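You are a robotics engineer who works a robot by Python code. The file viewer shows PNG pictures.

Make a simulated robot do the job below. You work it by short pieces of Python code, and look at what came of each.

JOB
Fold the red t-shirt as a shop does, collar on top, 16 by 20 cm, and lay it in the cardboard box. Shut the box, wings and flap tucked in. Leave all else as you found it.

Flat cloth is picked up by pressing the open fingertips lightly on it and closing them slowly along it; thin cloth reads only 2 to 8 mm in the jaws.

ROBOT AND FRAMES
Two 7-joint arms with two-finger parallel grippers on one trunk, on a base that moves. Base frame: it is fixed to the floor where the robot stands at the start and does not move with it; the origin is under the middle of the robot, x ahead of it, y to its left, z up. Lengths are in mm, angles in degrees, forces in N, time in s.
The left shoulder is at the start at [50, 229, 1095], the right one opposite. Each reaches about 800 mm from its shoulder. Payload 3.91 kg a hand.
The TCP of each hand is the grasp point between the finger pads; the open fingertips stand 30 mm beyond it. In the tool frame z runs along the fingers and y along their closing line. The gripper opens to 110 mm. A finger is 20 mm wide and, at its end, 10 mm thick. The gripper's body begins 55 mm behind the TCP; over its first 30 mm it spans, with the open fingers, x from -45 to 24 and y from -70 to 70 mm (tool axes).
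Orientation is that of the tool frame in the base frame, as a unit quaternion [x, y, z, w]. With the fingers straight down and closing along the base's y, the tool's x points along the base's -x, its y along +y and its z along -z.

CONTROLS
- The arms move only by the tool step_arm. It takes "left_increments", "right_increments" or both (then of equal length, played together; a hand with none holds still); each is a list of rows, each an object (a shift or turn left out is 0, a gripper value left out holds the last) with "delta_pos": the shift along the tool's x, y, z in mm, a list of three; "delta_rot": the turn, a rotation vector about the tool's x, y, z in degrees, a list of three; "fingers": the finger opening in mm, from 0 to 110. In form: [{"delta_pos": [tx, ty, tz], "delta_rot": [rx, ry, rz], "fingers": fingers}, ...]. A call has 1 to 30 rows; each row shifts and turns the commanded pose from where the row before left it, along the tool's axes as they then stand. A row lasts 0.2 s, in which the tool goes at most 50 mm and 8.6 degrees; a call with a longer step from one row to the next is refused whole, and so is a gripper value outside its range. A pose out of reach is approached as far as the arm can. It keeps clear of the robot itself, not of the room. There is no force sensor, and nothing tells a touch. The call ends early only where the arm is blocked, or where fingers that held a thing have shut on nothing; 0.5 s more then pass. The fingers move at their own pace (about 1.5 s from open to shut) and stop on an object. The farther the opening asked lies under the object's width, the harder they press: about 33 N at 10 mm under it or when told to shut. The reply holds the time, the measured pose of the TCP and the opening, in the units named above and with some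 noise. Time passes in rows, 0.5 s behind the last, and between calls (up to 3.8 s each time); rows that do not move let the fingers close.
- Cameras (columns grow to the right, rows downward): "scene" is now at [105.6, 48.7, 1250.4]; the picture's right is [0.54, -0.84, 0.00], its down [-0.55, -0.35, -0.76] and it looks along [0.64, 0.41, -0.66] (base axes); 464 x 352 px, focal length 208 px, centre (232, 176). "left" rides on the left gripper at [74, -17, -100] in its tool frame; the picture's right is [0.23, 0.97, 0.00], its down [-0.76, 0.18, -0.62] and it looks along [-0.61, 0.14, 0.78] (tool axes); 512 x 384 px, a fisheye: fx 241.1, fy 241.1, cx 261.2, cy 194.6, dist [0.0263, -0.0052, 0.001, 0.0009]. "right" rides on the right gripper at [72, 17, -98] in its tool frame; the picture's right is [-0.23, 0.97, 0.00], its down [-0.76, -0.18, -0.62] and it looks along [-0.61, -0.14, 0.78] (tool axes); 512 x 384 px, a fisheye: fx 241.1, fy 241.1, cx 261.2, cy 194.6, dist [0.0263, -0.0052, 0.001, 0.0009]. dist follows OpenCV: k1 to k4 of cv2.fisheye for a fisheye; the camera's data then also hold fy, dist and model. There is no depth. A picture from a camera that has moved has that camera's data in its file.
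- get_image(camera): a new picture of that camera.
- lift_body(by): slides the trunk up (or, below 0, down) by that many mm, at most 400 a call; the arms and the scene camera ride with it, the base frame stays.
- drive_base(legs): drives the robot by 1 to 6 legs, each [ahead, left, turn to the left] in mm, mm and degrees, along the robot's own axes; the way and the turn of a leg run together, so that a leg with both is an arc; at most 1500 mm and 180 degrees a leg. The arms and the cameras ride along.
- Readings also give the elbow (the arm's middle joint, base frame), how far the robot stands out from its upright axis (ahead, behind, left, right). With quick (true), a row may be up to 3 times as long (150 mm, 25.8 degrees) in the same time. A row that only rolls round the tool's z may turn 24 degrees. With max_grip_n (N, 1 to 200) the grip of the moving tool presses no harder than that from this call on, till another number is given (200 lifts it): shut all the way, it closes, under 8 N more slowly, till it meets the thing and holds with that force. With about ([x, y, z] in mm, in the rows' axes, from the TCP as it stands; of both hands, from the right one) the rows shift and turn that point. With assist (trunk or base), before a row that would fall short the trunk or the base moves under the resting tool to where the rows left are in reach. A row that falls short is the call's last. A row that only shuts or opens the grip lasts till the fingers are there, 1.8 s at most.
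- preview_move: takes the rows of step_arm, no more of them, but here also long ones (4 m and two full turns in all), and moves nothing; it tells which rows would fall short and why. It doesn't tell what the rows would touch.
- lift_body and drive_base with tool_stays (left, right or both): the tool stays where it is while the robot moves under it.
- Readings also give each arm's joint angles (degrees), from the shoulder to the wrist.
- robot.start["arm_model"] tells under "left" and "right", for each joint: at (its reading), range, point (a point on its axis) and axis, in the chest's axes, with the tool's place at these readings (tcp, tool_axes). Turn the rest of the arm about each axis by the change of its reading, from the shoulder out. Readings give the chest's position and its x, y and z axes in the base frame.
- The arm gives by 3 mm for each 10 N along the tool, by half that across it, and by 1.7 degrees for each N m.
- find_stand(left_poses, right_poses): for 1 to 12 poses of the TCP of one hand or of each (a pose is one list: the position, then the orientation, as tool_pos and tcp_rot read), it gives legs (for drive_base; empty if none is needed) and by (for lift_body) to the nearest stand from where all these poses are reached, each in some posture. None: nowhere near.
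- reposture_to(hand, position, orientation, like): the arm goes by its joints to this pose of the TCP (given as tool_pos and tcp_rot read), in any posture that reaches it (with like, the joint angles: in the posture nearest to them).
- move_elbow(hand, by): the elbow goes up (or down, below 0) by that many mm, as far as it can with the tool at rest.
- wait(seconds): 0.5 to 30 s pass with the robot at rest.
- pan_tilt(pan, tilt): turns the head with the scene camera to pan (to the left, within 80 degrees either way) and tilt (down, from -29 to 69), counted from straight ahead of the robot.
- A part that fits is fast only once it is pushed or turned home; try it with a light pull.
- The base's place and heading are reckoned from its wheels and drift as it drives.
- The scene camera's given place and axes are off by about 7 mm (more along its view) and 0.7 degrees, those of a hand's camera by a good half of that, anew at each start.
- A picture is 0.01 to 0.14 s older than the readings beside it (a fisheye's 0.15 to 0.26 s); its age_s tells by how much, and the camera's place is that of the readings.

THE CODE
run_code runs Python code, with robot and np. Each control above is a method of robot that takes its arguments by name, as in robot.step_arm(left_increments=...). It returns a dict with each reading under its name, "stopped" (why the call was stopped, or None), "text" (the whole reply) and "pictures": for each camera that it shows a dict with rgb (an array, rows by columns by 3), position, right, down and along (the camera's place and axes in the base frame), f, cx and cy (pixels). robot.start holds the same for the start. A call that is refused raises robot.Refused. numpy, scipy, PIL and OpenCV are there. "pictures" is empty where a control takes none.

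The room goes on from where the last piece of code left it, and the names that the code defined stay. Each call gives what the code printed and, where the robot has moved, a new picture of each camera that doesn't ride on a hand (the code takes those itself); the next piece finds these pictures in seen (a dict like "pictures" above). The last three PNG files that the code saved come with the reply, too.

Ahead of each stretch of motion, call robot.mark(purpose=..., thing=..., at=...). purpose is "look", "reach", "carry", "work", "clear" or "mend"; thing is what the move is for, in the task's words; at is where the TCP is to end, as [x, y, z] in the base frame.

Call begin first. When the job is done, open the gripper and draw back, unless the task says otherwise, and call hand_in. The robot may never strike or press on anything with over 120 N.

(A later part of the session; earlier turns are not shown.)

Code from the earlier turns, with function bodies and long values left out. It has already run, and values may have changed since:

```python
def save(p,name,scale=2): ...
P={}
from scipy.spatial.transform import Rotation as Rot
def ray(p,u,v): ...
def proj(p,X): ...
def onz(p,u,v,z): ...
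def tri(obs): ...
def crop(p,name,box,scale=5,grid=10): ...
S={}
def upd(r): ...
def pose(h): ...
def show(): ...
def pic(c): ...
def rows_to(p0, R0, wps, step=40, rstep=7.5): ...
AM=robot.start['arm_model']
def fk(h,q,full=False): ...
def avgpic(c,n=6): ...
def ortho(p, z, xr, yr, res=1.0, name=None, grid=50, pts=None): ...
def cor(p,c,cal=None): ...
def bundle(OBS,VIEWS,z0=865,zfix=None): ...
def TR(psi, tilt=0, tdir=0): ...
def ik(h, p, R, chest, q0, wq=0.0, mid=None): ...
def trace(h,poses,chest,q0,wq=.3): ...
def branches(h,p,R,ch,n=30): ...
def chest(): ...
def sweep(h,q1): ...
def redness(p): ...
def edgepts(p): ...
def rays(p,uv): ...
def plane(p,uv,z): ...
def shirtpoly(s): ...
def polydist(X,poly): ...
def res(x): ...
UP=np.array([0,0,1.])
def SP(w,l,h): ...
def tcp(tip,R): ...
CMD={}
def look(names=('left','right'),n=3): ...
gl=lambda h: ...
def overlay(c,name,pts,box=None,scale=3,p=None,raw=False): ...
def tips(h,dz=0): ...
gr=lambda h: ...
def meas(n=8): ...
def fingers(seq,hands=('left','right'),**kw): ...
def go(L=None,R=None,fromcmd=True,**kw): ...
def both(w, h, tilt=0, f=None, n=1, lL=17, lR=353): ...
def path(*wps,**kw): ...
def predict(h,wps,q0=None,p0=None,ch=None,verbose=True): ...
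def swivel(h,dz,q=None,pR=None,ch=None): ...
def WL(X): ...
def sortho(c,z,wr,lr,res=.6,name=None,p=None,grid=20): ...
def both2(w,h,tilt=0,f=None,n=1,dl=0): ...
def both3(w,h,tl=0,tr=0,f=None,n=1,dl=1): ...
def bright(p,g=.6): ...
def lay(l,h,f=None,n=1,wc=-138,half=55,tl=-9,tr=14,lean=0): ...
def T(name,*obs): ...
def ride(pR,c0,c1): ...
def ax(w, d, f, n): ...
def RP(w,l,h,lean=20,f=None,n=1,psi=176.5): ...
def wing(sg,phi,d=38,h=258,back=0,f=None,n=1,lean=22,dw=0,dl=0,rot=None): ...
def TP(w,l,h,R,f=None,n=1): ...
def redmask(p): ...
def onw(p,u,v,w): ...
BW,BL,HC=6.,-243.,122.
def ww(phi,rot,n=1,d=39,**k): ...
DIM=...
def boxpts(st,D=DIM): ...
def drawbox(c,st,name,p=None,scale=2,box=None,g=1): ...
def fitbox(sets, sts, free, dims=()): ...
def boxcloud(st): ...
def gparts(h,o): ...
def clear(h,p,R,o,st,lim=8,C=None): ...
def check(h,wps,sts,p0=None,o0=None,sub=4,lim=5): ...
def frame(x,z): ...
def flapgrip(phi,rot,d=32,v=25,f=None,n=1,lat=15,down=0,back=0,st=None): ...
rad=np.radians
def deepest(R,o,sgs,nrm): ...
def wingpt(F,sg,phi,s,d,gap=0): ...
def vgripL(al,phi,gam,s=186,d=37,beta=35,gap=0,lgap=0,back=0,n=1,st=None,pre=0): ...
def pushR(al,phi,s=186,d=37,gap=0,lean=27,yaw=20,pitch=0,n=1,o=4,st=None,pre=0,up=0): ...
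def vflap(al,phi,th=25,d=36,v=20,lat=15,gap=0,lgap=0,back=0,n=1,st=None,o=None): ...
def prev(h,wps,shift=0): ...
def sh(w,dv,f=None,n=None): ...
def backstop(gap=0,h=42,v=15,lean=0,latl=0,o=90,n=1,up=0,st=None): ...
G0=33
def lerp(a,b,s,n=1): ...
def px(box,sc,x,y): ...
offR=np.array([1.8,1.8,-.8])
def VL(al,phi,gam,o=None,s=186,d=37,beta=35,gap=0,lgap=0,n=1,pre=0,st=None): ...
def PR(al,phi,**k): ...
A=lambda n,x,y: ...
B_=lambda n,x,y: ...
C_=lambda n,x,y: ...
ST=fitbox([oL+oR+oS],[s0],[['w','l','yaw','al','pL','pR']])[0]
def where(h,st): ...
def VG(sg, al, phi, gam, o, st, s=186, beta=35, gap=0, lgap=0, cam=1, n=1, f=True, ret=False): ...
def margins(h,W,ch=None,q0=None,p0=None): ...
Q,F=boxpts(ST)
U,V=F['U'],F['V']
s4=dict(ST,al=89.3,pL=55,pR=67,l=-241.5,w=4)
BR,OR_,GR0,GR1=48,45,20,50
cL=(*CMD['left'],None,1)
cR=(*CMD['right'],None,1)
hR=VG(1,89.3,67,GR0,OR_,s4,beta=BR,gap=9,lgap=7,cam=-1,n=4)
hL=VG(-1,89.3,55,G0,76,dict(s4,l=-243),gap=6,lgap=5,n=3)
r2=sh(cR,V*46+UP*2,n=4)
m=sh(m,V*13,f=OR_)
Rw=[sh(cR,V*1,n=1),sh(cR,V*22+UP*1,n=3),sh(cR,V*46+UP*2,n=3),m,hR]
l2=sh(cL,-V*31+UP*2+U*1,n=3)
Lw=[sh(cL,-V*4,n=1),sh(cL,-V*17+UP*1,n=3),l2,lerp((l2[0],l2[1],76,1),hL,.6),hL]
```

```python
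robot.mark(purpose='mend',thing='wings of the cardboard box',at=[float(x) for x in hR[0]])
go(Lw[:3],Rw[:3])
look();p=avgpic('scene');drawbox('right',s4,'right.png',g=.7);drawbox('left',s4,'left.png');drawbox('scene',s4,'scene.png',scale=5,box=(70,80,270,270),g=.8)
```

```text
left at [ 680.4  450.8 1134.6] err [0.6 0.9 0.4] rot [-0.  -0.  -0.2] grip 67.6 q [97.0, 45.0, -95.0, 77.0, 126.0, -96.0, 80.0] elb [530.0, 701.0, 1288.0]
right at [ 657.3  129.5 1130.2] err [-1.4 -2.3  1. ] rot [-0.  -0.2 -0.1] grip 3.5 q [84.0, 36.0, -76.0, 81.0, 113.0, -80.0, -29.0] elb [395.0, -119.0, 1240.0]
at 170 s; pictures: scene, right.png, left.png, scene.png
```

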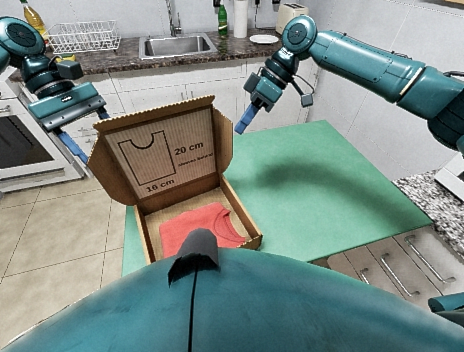

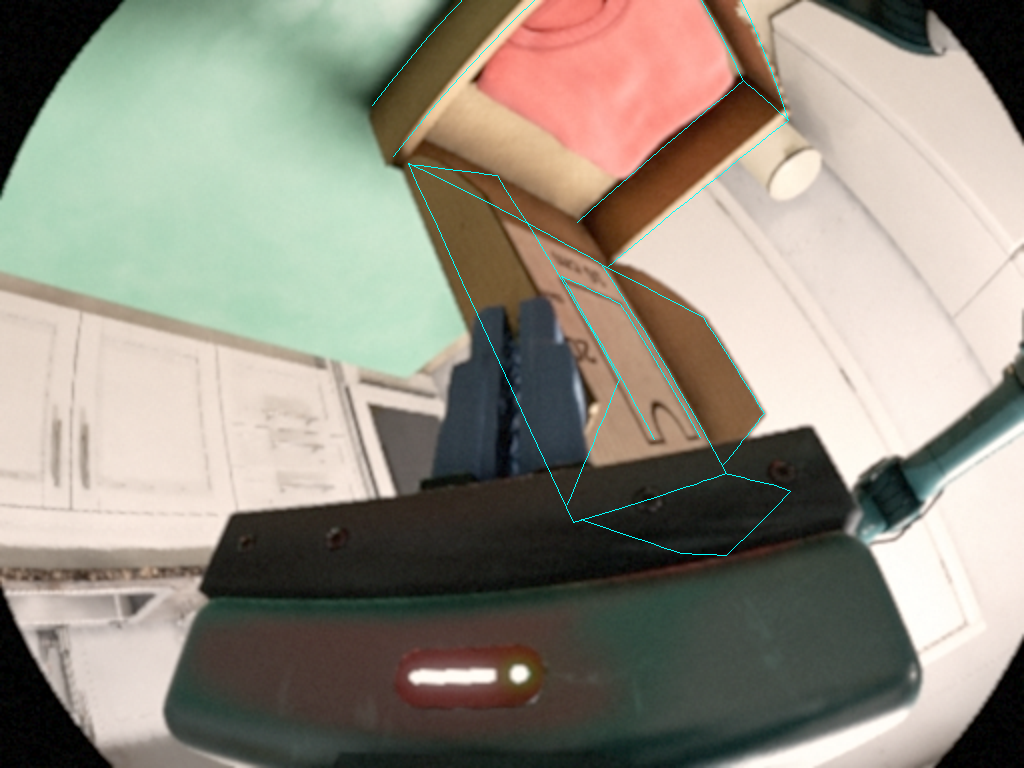

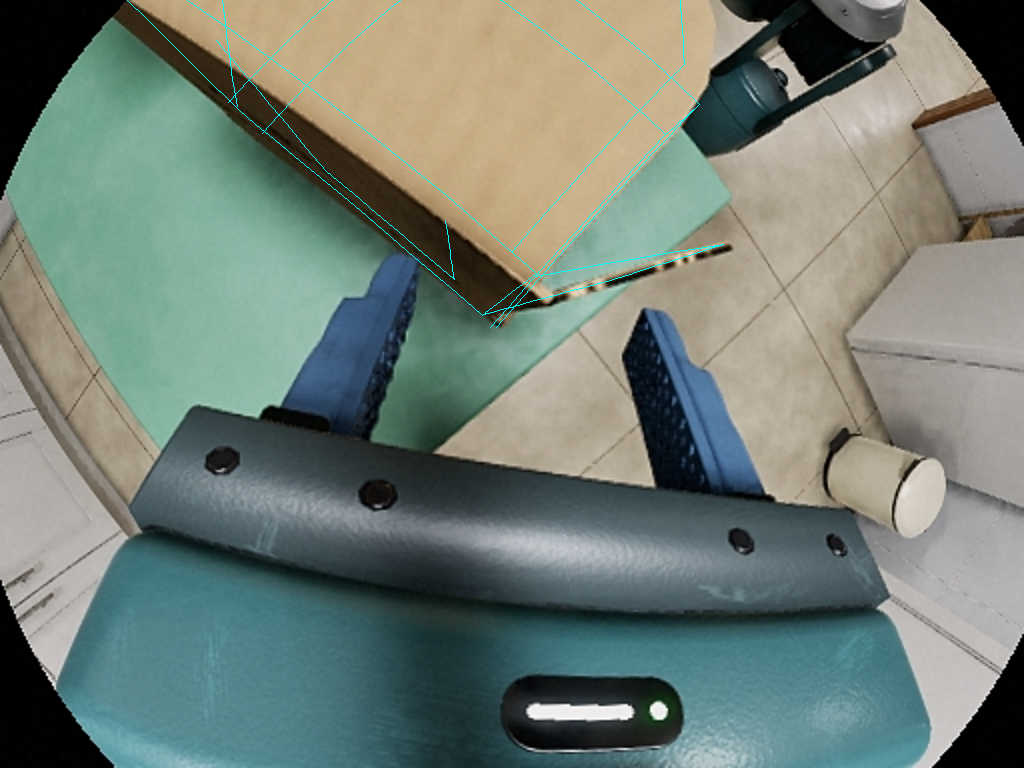

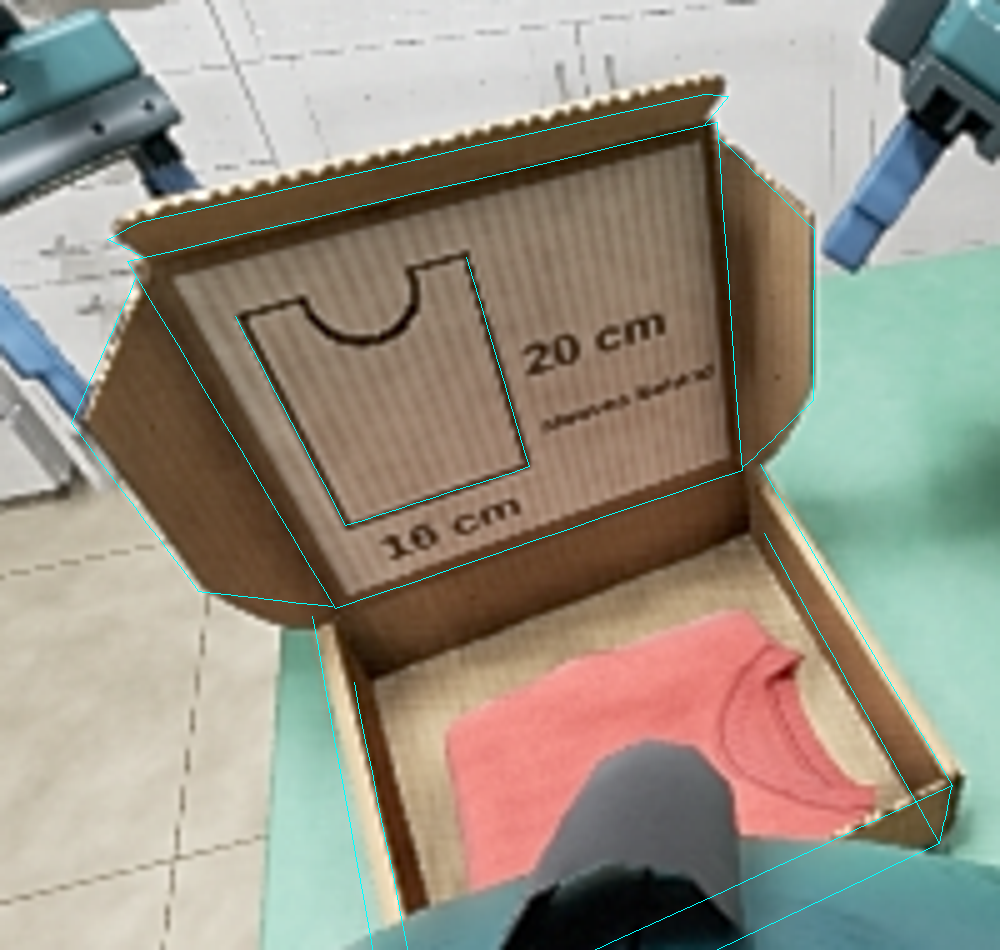

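```python
cl,cr,cs=[cor(P[c],c) for c in('left','right','scene')]
A=lambda n,x,y:(cl,n,*px((0,0),2,x,y));B_=lambda n,x,y:(cr,n,*px((0,0),2,x,y));C_=lambda n,x,y:(cs,n,*px((70,80),5,x,y))
oL=[A('lTL',551,301),A('w2L',731,247),A('BtL',501,329)]
oR=[B_('w2R',597,406),B_('FtL',789,117),B_('BbR',370,113),B_('BtR',387,163),B_('w1L',706,316),B_('w2L',766,412),B_('BiL',579,220),B_('D',698,438),B_('C',650,443),B_('A',622,301),B_('hL',608,264)]
oS=[C_('A',347,524),C_('B',528,466),C_('C',466,256),C_('D',242,315),C_('w2L',80,420),C_('w1L',203,592),C_('w2R',814,217),C_('w1R',813,390),C_('FtR',962,777),C_('lTR',713,118),C_('BiL',374,678),C_('BiR',750,533)]
ST=fitbox([oL+oR+oS],[s4],[['w','l','yaw','al','pL','pR']])[0]
stR=fitbox([oR],[ST],[['w','l','yaw','al','pL','pR']])[0];stS=fitbox([oS],[ST],[['w','l','yaw','al','pL','pR']])[0];stL=fitbox([oL],[ST],[['w','l','pL']])[0];stR=fitbox([oR],[ST],[['w','l','pR']])[0]
drawbox('right',stR,'right.png',g=.7);drawbox('left',stL,'left.png')
```

```text
rms 1.23
{'w': 5.0, 'l': -242.6, 'yaw': 10.5, 'al': 90.1, 'pL': 55.9, 'pR': 64.4, 'pF': 48.0}
rms 0.95
{'w': 5.1, 'l': -243.6, 'yaw': 10.9, 'al': 90.4, 'pL': 59.5, 'pR': 66.6, 'pF': 48.0}
rms 0.5
{'w': 4.3, 'l': -240.6, 'yaw': 10.3, 'al': 90.2, 'pL': 55.7, 'pR': 65.7, 'pF': 48.0}
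rms 0.57
{'w': 5.3, 'l': -246.6, 'yaw': 10.5, 'al': 90.1, 'pL': 57.2, 'pR': 64.4, 'pF': 48.0}
rms 1.14
{'w': 5.1, 'l': -243.2, 'yaw': 10.5, 'al': 90.1, 'pL': 55.9, 'pR': 64.6, 'pF': 48.0}
at 170 s; pictures: right.png, left.png
```

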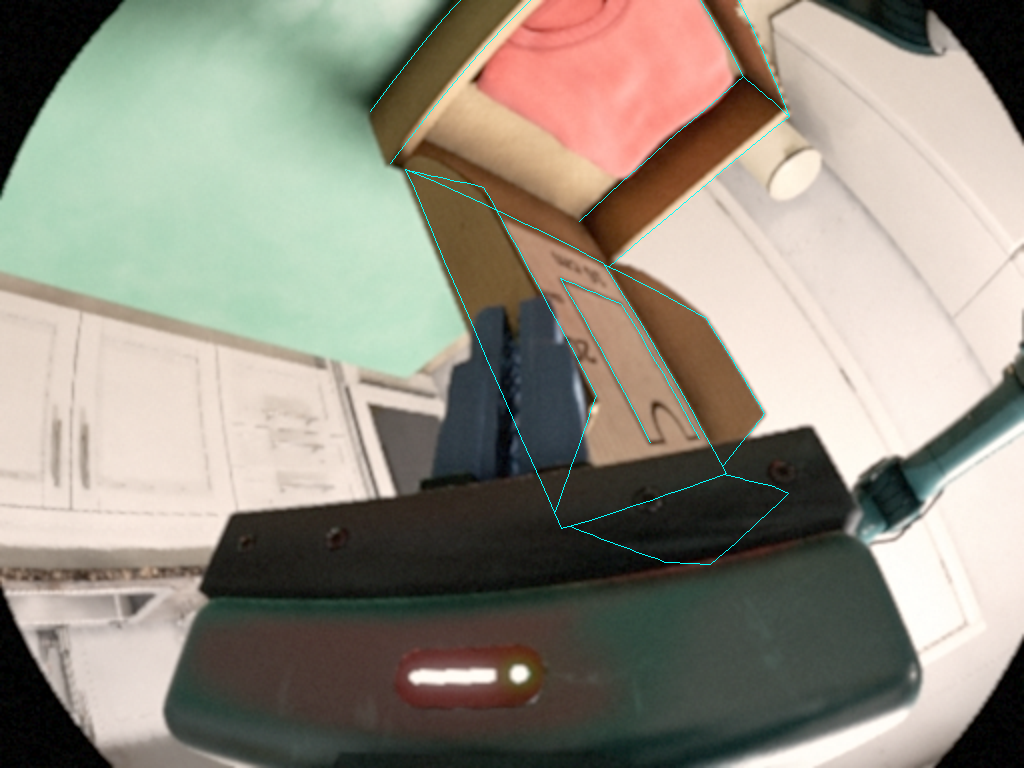

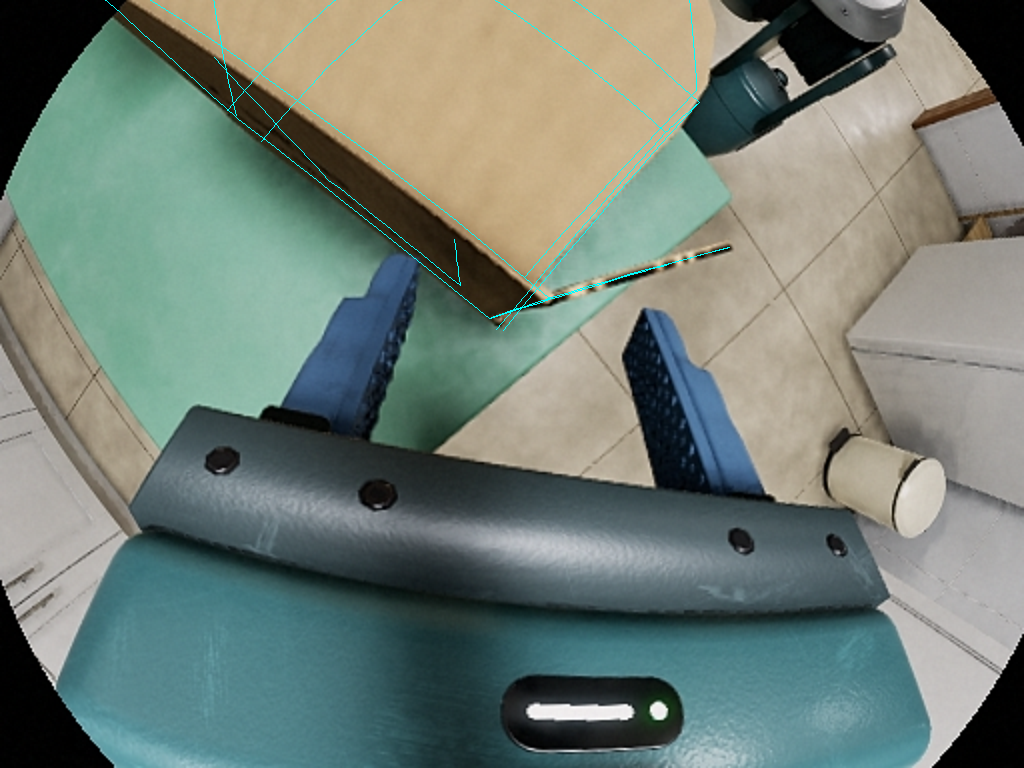

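```python
sL=dict(ST,l=-246.,w=5.3,pL=56.5,pR=65);sR=dict(ST,l=-243.2,w=5.1,pL=56.5,pR=65);Q,F=boxpts(ST);U,V=F['U'],F['V'];A0=90.2
OL=76
hR=VG(1,A0,65,GR0,OR_,sR,beta=BR,gap=6,lgap=6,cam=-1,n=5);hL=VG(-1,A0,56.5,G0,OL,sL,gap=4,lgap=4,n=3)
cL=(*CMD['left'],OL,1);cR=(*CMD['right'],4,1)
m=sh(lerp(cR,hR,.55,n=6),V*14+U*4,f=OR_)
Rw=[m,sh(hR,offR)];Lw=[sh(lerp(cL,hL,.6),-V*1),hL]
check('right',[m,hR],sR,lim=9,sub=8);check('left',Lw,sL,lim=9)
mg=margins('right',Rw);print(mg,margins('left',Lw))
assert mg[0]>=4 and mg[1]<1
robot.mark(purpose='reach',thing='wings of the cardboard box',at=[float(x) for x in hR[0]])
go(Lw,Rw)
look();p=avgpic('scene');drawbox('right',sR,'right.png',g=.7);drawbox('left',sL,'left.png');drawbox('scene',ST,'scene.png',scale=5,box=(70,80,270,270),g=.8)
```

```text
right 0 {('f+', 'wingR'): 0.6}
right 1 {('f+', 'wingR'): 4.6, ('f-', 'lid'): 3.0, ('f-', 'wingR'): 3.0, ('F-', 'lid'): 8.5, ('F-', 'wingR'): 8.6}
left 0 {('f-', 'lid'): 3.1, ('f+', 'wingL'): 4.9}
left 1 {('f-', 'lid'): 3.3, ('f+', 'wingL'): 2.9}
(9, np.float64(0.0), [[88, 18, -77, 55, 110, -99, -76], [93, 4, -81, 39, 103, -106, -112]]) (19, np.float64(0.0), [[97, 47, -95, 80, 127, -95, 85], [97, 49, -95, 81, 127, -93, 87]])
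left at [ 672.4  455.2 1135. ] err [-0.1  0.4  0.3] rot [ 0.2  0.1 -0.2] grip 75.6 q [97.0, 48.0, -94.0, 81.0, 127.0, -94.0, 87.0] elb [520.0, 717.0, 1286.0]
right at [ 707.1  177.8 1139.2] err [-0.8 -2.2  0.7] rot [-0.1  0.3  0. ] grip 44.7 q [92.0, 4.0, -80.0, 39.0, 103.0, -107.0, -112.0] elb [477.0, 36.0, 1278.0]
at 173 s; pictures: scene, right.png, left.png, scene.png
```

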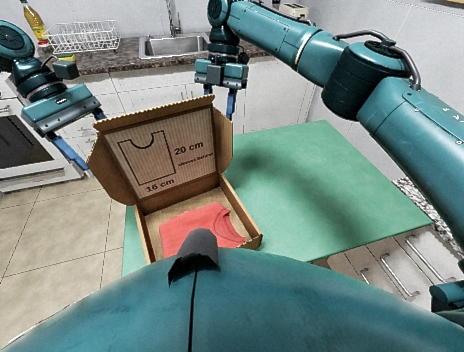

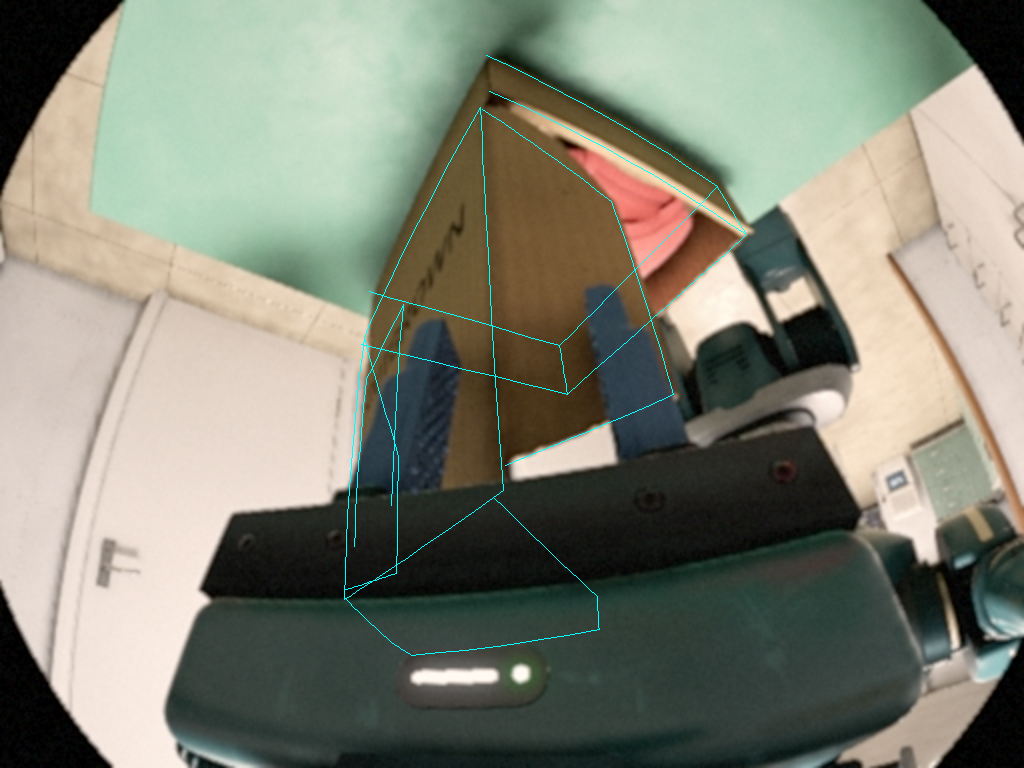

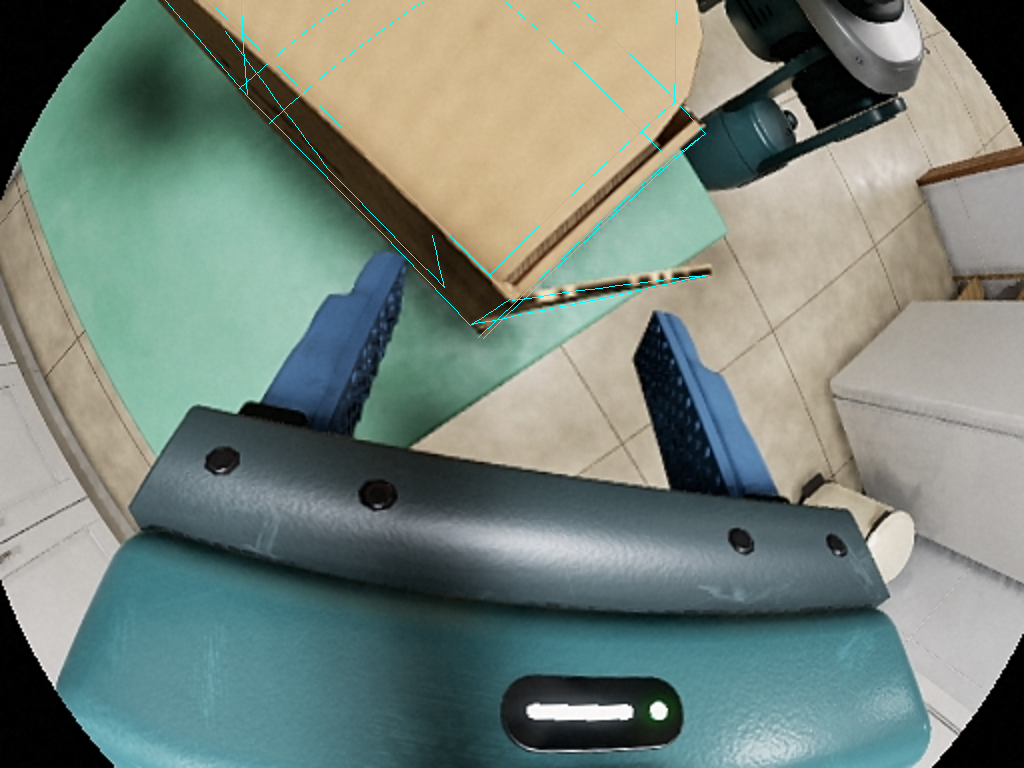

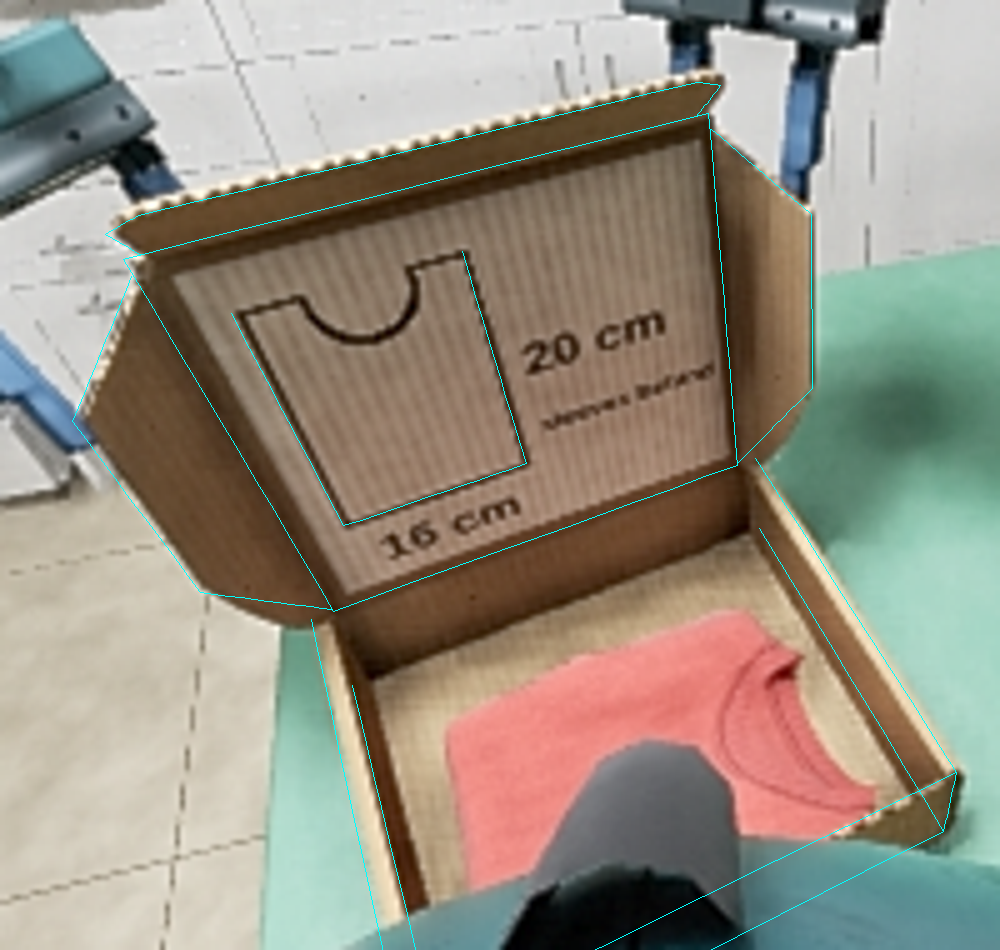

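```python
offR=np.array([1.2,2.,-.8]);offL=np.array([-.2,-.5,-.3])
def gamL(a): return np.interp(a,[21,90],[72,G0])
def gamR(a): return np.interp(a,[21,90],[GR1,GR0])
def both(a,pl,pr,gap=0,n=2,s=186,lgap=0):
    return sh(VG(-1,a,pl,gamL(a),OL,sL,s=s,gap=gap,lgap=lgap,n=n,f=False),offL),sh(VG(1,a,pr,gamR(a),OR_,sR,s=s,beta=BR,cam=-1,gap=gap,lgap=lgap,n=n,f=False),offR)
seq=[both(85,56.5,65,gap=1.5,n=3),both(81,69,75),both(77,84,87),both(72,99,99)]
for (l,r),a,pl,pr in zip(seq,(85,81,77,72),(56.5,69,84,99),(65,75,87,99)):
    print(clear('left',l[0]-offL,l[1],OL,dict(sL,al=a,pL=pl,pR=pr),6),clear('right',r[0]-offR,r[1],OR_,dict(sR,al=a,pL=pl,pR=pr),6))
rest=[both(a,99,99) for a in(60,46,34,21)]
mL=margins('left',[w[0] for w in seq+rest]);mR=margins('right',[w[1] for w in seq+rest]);print(mL[:2],mL[2][-1],mR[:2],mR[2][-1])
assert min(mL[0],mR[0])>=4
robot.mark(purpose='work',thing='lid and wings of the cardboard box',at=[float(x) for x in rest[-1][1][0]])
path(*seq)
def views(st,scale=4,box=(70,80,290,290)):
    look();avgpic('scene');drawbox('right',dict(sR,**st),'right.png',g=.7);drawbox('left',dict(sL,**st),'left.png',g=.8);drawbox('scene',dict(ST,**st),'scene.png',scale=scale,box=box,g=.8)
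views(dict(al=72,pL=98,pR=98))
```

```text
[('f-', 'lid', 0.1), ('f+', 'wingL', 0.8)] [('f-', 'lid', 0.2), ('F-', 'lid', 4.2), ('f+', 'wingR', 0.5)]
[('f-', 'lid', -0.4), ('f+', 'wingL', -0.3)] [('f-', 'lid', -0.4), ('F-', 'lid', 4.1), ('f+', 'wingR', -0.4), ('F+', 'wingR', 5.5)]
[('f-', 'lid', 0.4), ('f+', 'wingL', -0.5)] [('f-', 'lid', 0.1), ('F-', 'lid', 4.8), ('f+', 'wingR', 0.0), ('F+', 'wingR', 5.3)]
[('f-', 'lid', -0.0), ('f+', 'wingL', -0.5), ('F+', 'wingL', 5.1)] [('f-', 'lid', -0.5), ('F-', 'lid', 5.0), ('f+', 'wingR', 0.1), ('F+', 'wingR', 4.7)]
(5, np.float64(0.0)) [81, 67, -106, 139, 65, -44, 107] (10, np.float64(0.0)) [56, 58, -79, 126, 70, -42, -107]
left at [ 612.6  412.2 1121.6] err [-0.2  1.1  1.2] rot [ 0.1  0.2 -0.2] grip 75.7 q [97.0, 55.0, -94.0, 105.0, 121.0, -76.0, 96.0] elb [499.0, 745.0, 1284.0]
right at [ 635.   192.1 1127. ] err [-1.4 -1.5  1.8] rot [-0.1 -0.2  0. ] grip 44.9 q [86.0, 26.0, -76.0, 85.0, 102.0, -89.0, -94.0] elb [432.0, -74.0, 1248.0]
at 175 s; pictures: scene, right.png, left.png, scene.png
```

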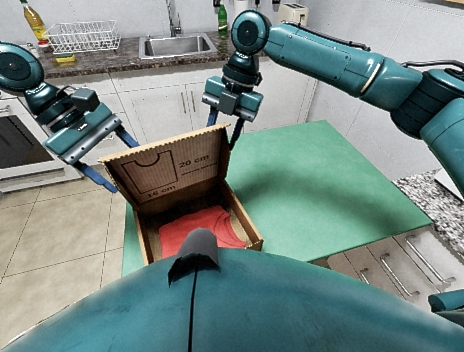

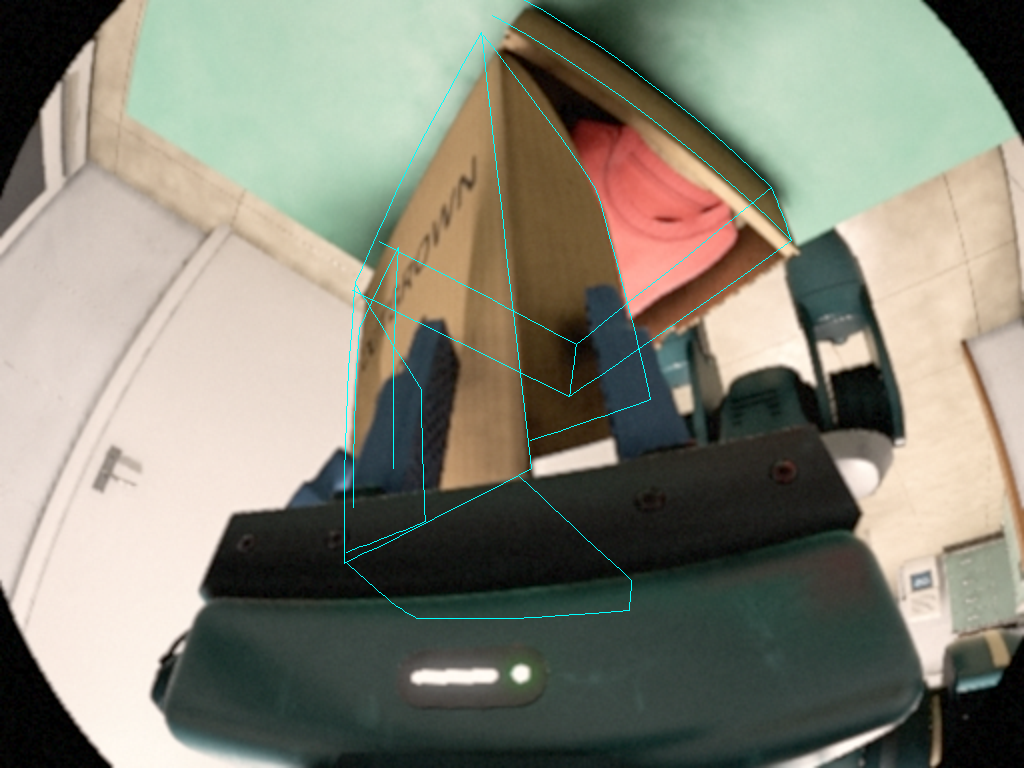

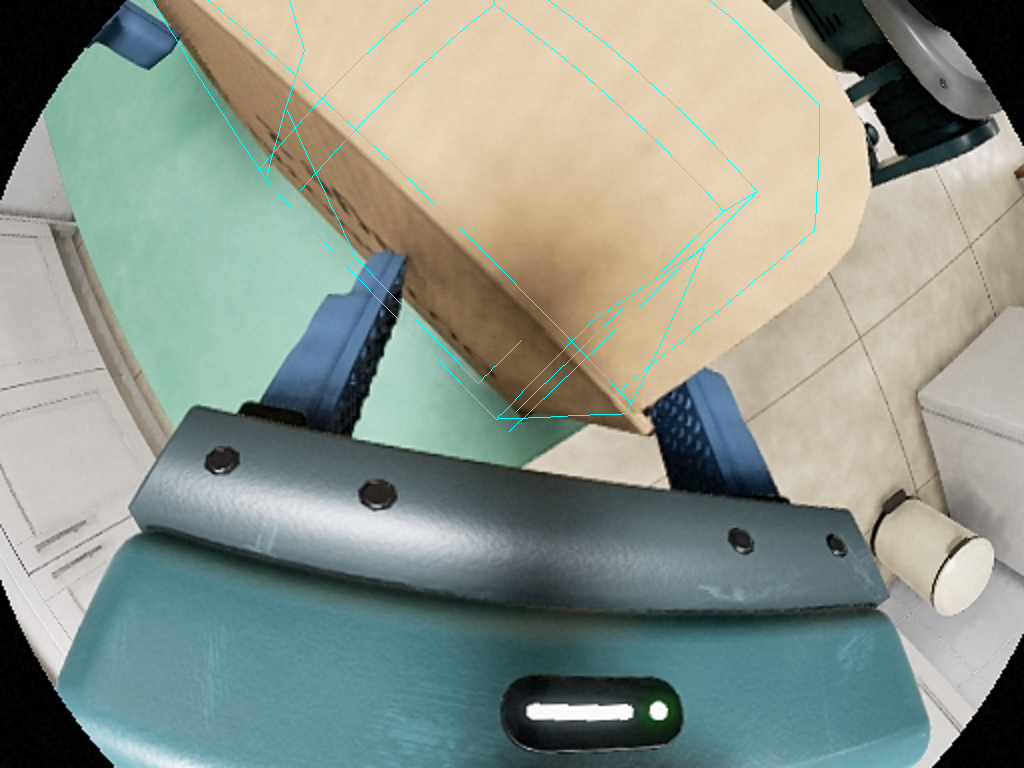

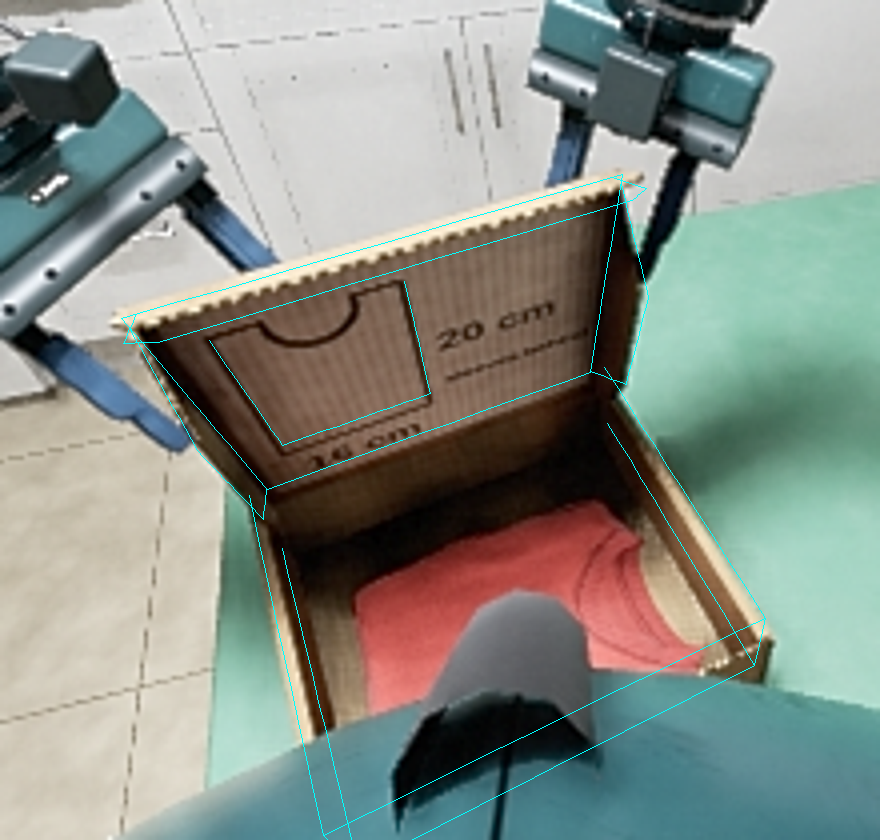

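```python
crop(bright(P['left'],.8),'a.png',(220,40,450,230),4)
crop(bright(P['right'],.6),'b.png',(170,0,420,250),4)
crop(bright(P['scene'],.7),'c.png',(85,110,285,290),5)
```

```text
at 175 s; pictures: a.png, b.png, c.png
```

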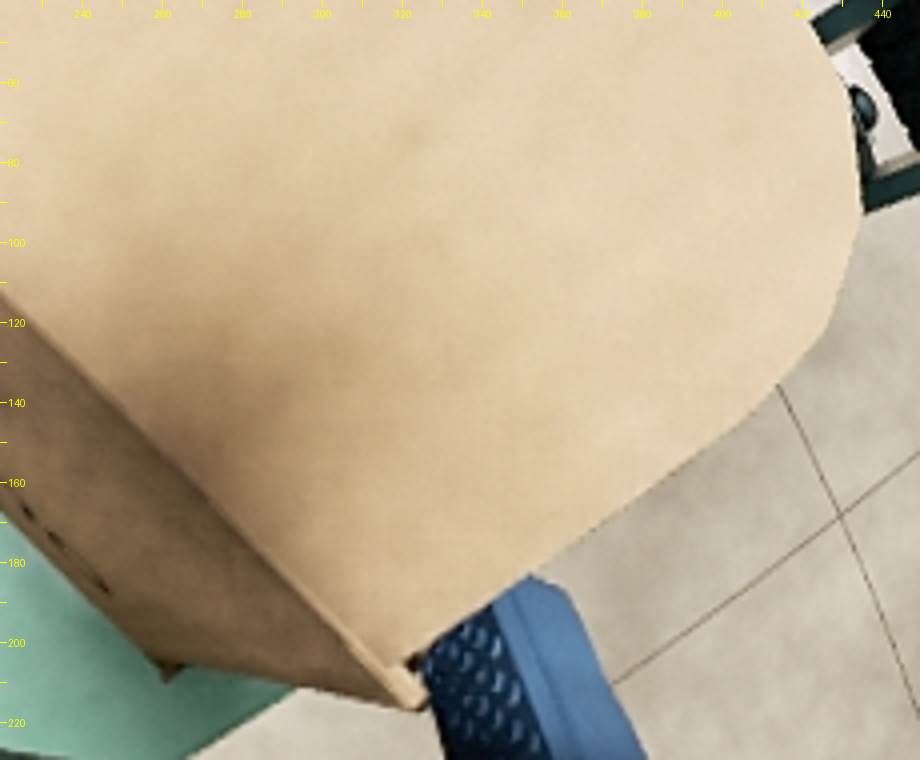

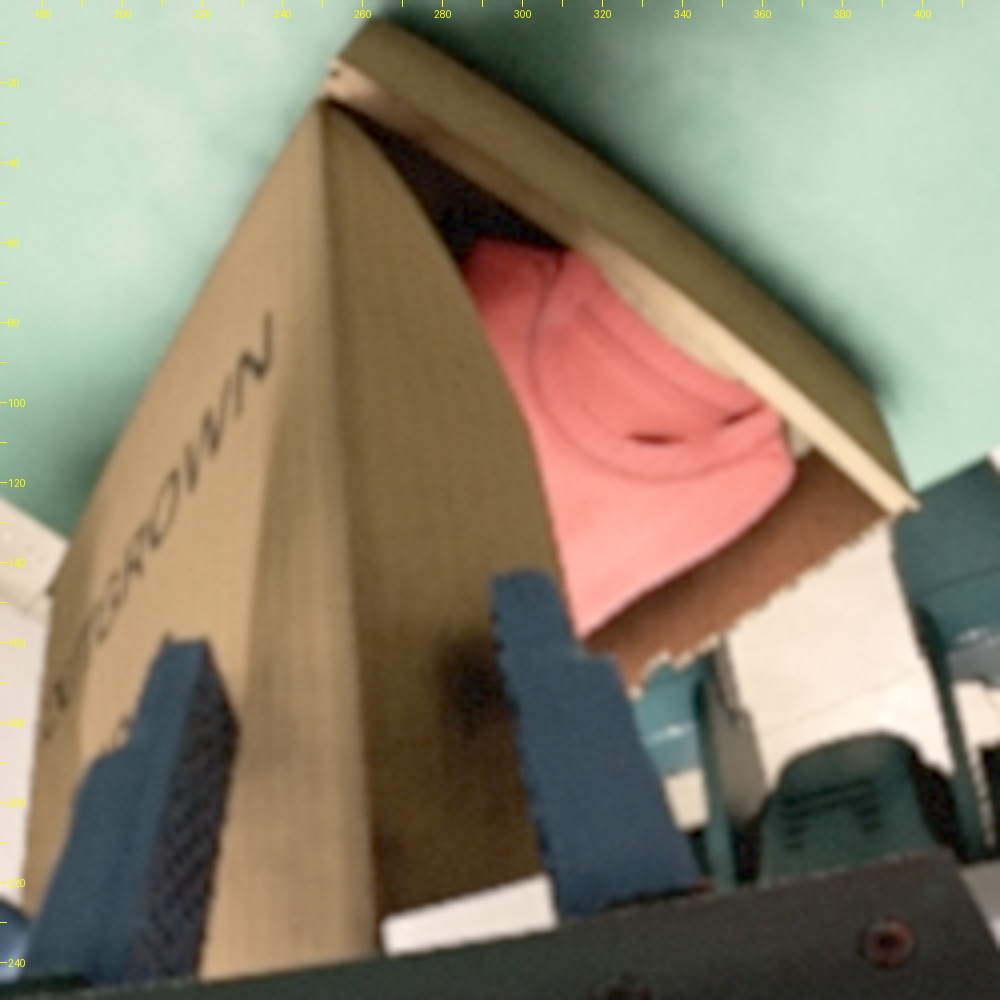

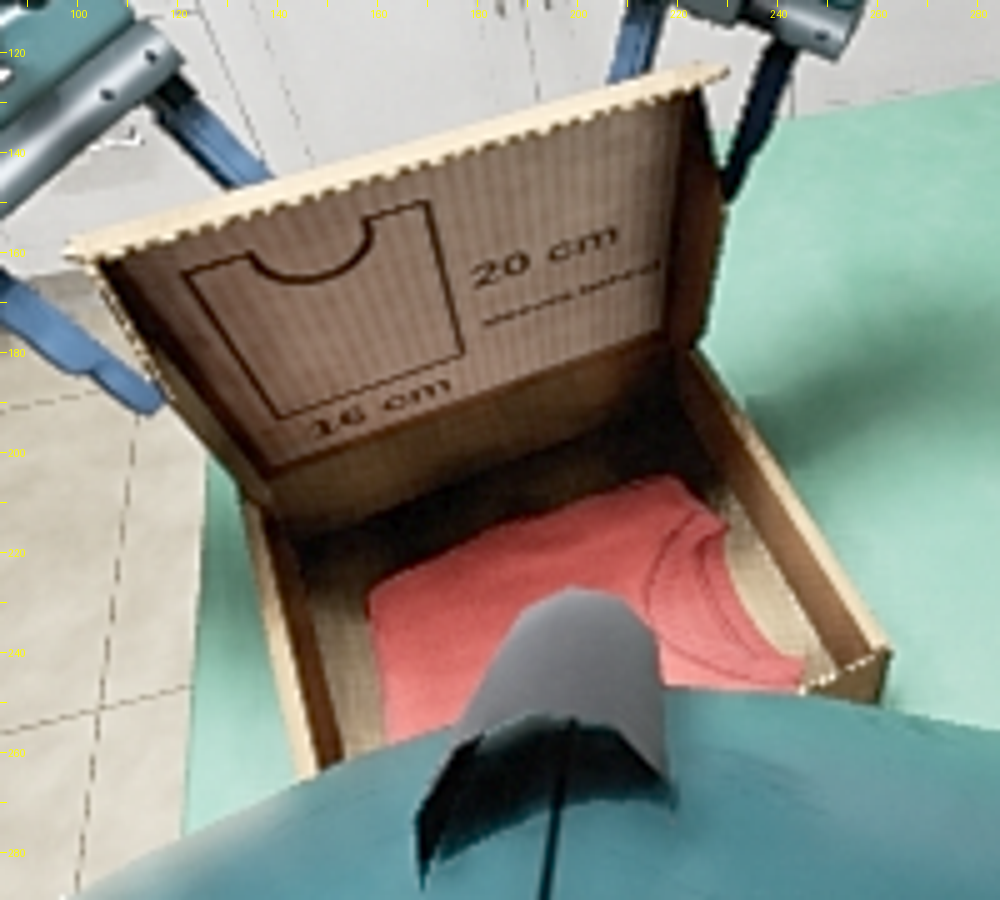

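```python
cl,cr,cs=[cor(P[c],c) for c in('left','right','scene')]
A=lambda n,x,y:(cl,n,*px((220,40),4,x,y));B_=lambda n,x,y:(cr,n,*px((170,0),4,x,y));C_=lambda n,x,y:(cs,n,*px((85,110),5,x,y))
oL=[A('lTL',422,706),A('BtL',168,682)]
oR=[B_('hR',322,98),B_('BbR',376,16),B_('BtR',337,62),B_('FtR',920,508),B_('FbR',878,394),B_('w1R',526,408)]
oS=[C_('A',279,417),C_('B',463,353),C_('C',426,202),C_('D',186,274),C_('w2L',160,392),C_('w2R',724,205),C_('FtR',891,652),C_('BtL',240,497)]
s0=dict(ST,w=-5,al=75,pL=98,pR=98)
S5=fitbox([oL+oR+oS],[s0],[['w','l','yaw','al','pL','pR']])[0]
stS=fitbox([oS],[S5],[['w','l','yaw','al','pL','pR']])[0];stL=fitbox([oL],[S5],[['w','l','al']])[0];stR=fitbox([oR],[S5],[['w','l','yaw','pR']])[0]
def where(h,st):
    Q,F=boxpts(st);p,R=pose(h);o=S[h+'_gripper_width'];sg=-1 if h=='left' else 1;k=1 if R.apply([0,1,0])@F['V']*sg>0 else -1
    for nm,c in(('outer',deepest(R,o,[k],sg*F['V'])),('inner',deepest(R,o,[-k],-F['N']))):
        X=p+c-F['H'];v,s_,n_=X@F['V'],X@F['S'],X@F['N'];print(h,nm,'v %.1f s %.1f n %.1f h %.0f'%(v,s_,n_,X[2]+69),'phi %.0f'%(90+np.degrees(np.arctan2(DIM['hc']+1.5-abs(v),n_))) if nm=='outer' else '')
where('left',stL);where('right',dict(stR))
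drawbox('right',stR,'right.png',g=.7);drawbox('left',stL,'left.png');drawbox('scene',stS,'scene.png',scale=4,box=(70,80,290,290),g=.8)
print(BW,BL)
```

```text
rms 1.2
{'w': -8.1, 'l': -243.9, 'yaw': 10.7, 'al': 76.2, 'pL': 101.2, 'pR': 97.9, 'pF': 48.0}
rms 1.06
{'w': -10.2, 'l': -241.0, 'yaw': 10.3, 'al': 76.8, 'pL': 99.7, 'pR': 101.5, 'pF': 48.0}
rms 0.49
{'w': -6.8, 'l': -246.3, 'yaw': 10.7, 'al': 75.4, 'pL': 101.2, 'pR': 97.9, 'pF': 48.0}
rms 0.64
{'w': -8.3, 'l': -244.3, 'yaw': 10.9, 'al': 76.2, 'pL': 101.2, 'pR': 96.9, 'pF': 48.0}
left outer v -115.0 s 181.2 n 41.7 h 234 phi 101
left inner v -51.8 s 183.6 n -1.7 h 247 
right outer v 120.7 s 181.1 n 34.1 h 237 phi 94
right inner v 90.2 s 183.6 n -0.1 h 247 
6.0 -243.0
at 175 s; pictures: right.png, left.png, scene.png
```

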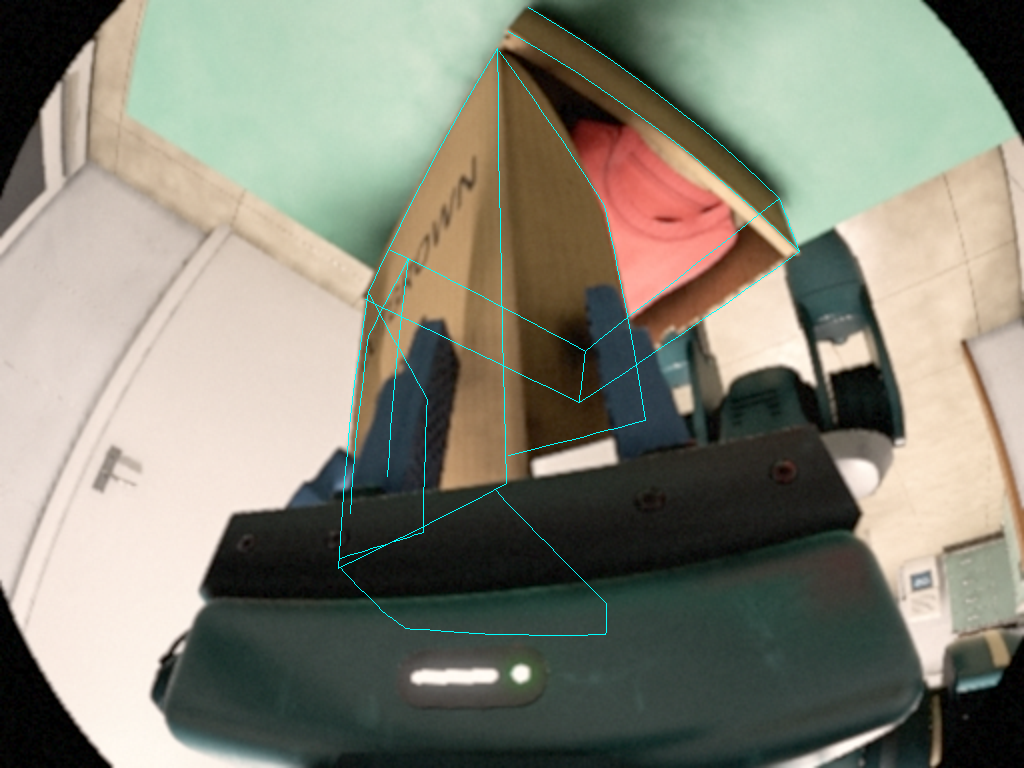

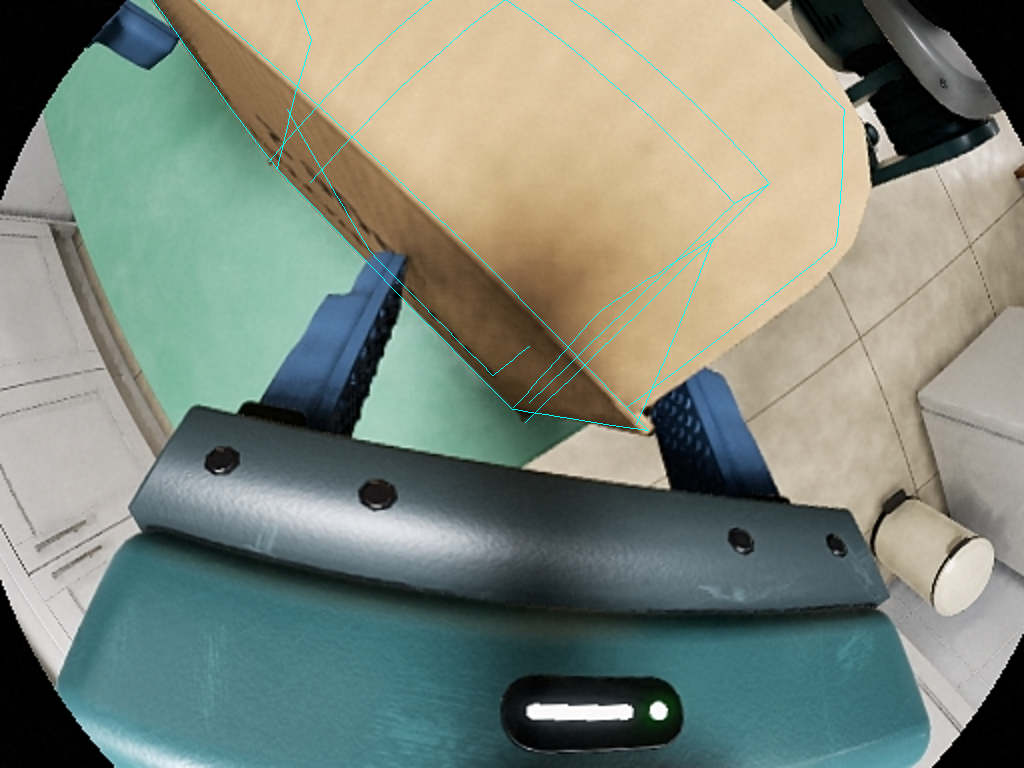

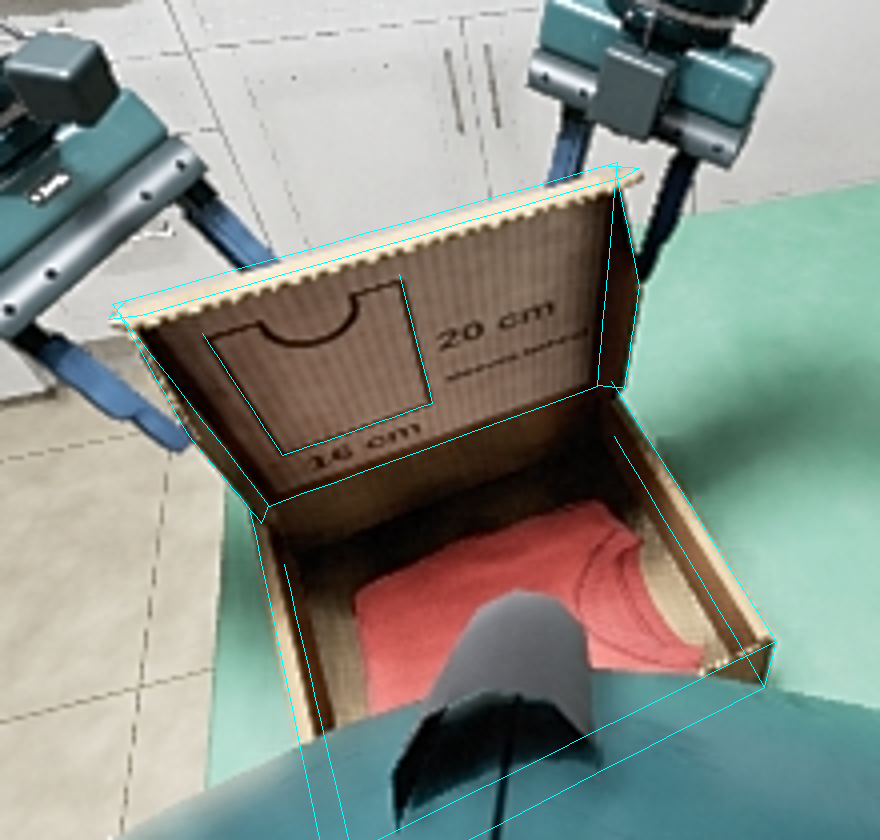

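```python
show()
if '_boxpts' not in globals(): _boxpts=boxpts
def boxpts(st,D=DIM):
    Q,F=_boxpts(st,D)
    if st.get('pit',0) or st.get('rol',0):
        c=F['B'](-D['dep'],0,0);R=Rot.from_rotvec(-F['V']*rad(-st.get('pit',0))+F['U']*rad(st.get('rol',0)))
        Q={k:c+R.apply(v-c) for k,v in Q.items()}
    return Q,F
print('pit>0 lifts back by',(boxpts(dict(S5,pit=1))[0]['hL']-boxpts(S5)[0]['hL']).round(1))
oR2=oR+[B_('w3R',383,917)]
s0=dict(S5,pit=0.5,rol=0.1)
S6=fitbox([oL+oR2+oS],[s0],[['w','l','yaw','al','pL','pR','pit','rol']])[0]
a=fitbox([oS],[S6],[['w','l','yaw','al','pL','pR','pit']])[0];b=fitbox([oR2],[S6],[['w','l','yaw','al','pR','pit']])[0]
drawbox('right',S6,'right.png',g=.7);drawbox('left',S6,'left.png');drawbox('scene',S6,'scene.png',scale=4,box=(70,80,290,290),g=.8)
```

```text
left [612.6, 412.2, 1121.6] [-0.314, 0.914, -0.164, -0.2] 75.7 [96.8, 54.9, -94.4, 104.7, 120.8, -76.0, 95.5] elb [499.1, 745.0, 1284.0]
right [635.0, 192.1, 1127.0] [0.932, -0.318, -0.086, -0.153] 44.9 [86.1, 25.7, -76.5, 84.8, 101.5, -89.1, -93.9] elb [431.7, -74.0, 1248.0]
t 175.4 chest [168.2, 331.0, 1262.2] base [166.3, 329.3, -11.3]
pit>0 lifts back by [-1.2 -0.2  4.1]
rms 1.31
{'w': -7.9, 'l': -243.8, 'yaw': 10.6, 'al': 75.7, 'pL': 100.2, 'pR': 99.7, 'pF': 48.0, 'pit': 0.3, 'rol': 0.2}
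rms 0.9
{'w': -10.2, 'l': -241.9, 'yaw': 10.2, 'al': 76.3, 'pL': 98.6, 'pR': 99.1, 'pF': 48.0, 'pit': -1.5, 'rol': 0.2}
rms 0.73
{'w': -8.3, 'l': -244.5, 'yaw': 10.9, 'al': 74.8, 'pL': 100.2, 'pR': 99.1, 'pF': 48.0, 'pit': 0.1, 'rol': 0.2}
at 175 s; pictures: right.png, left.png, scene.png
```

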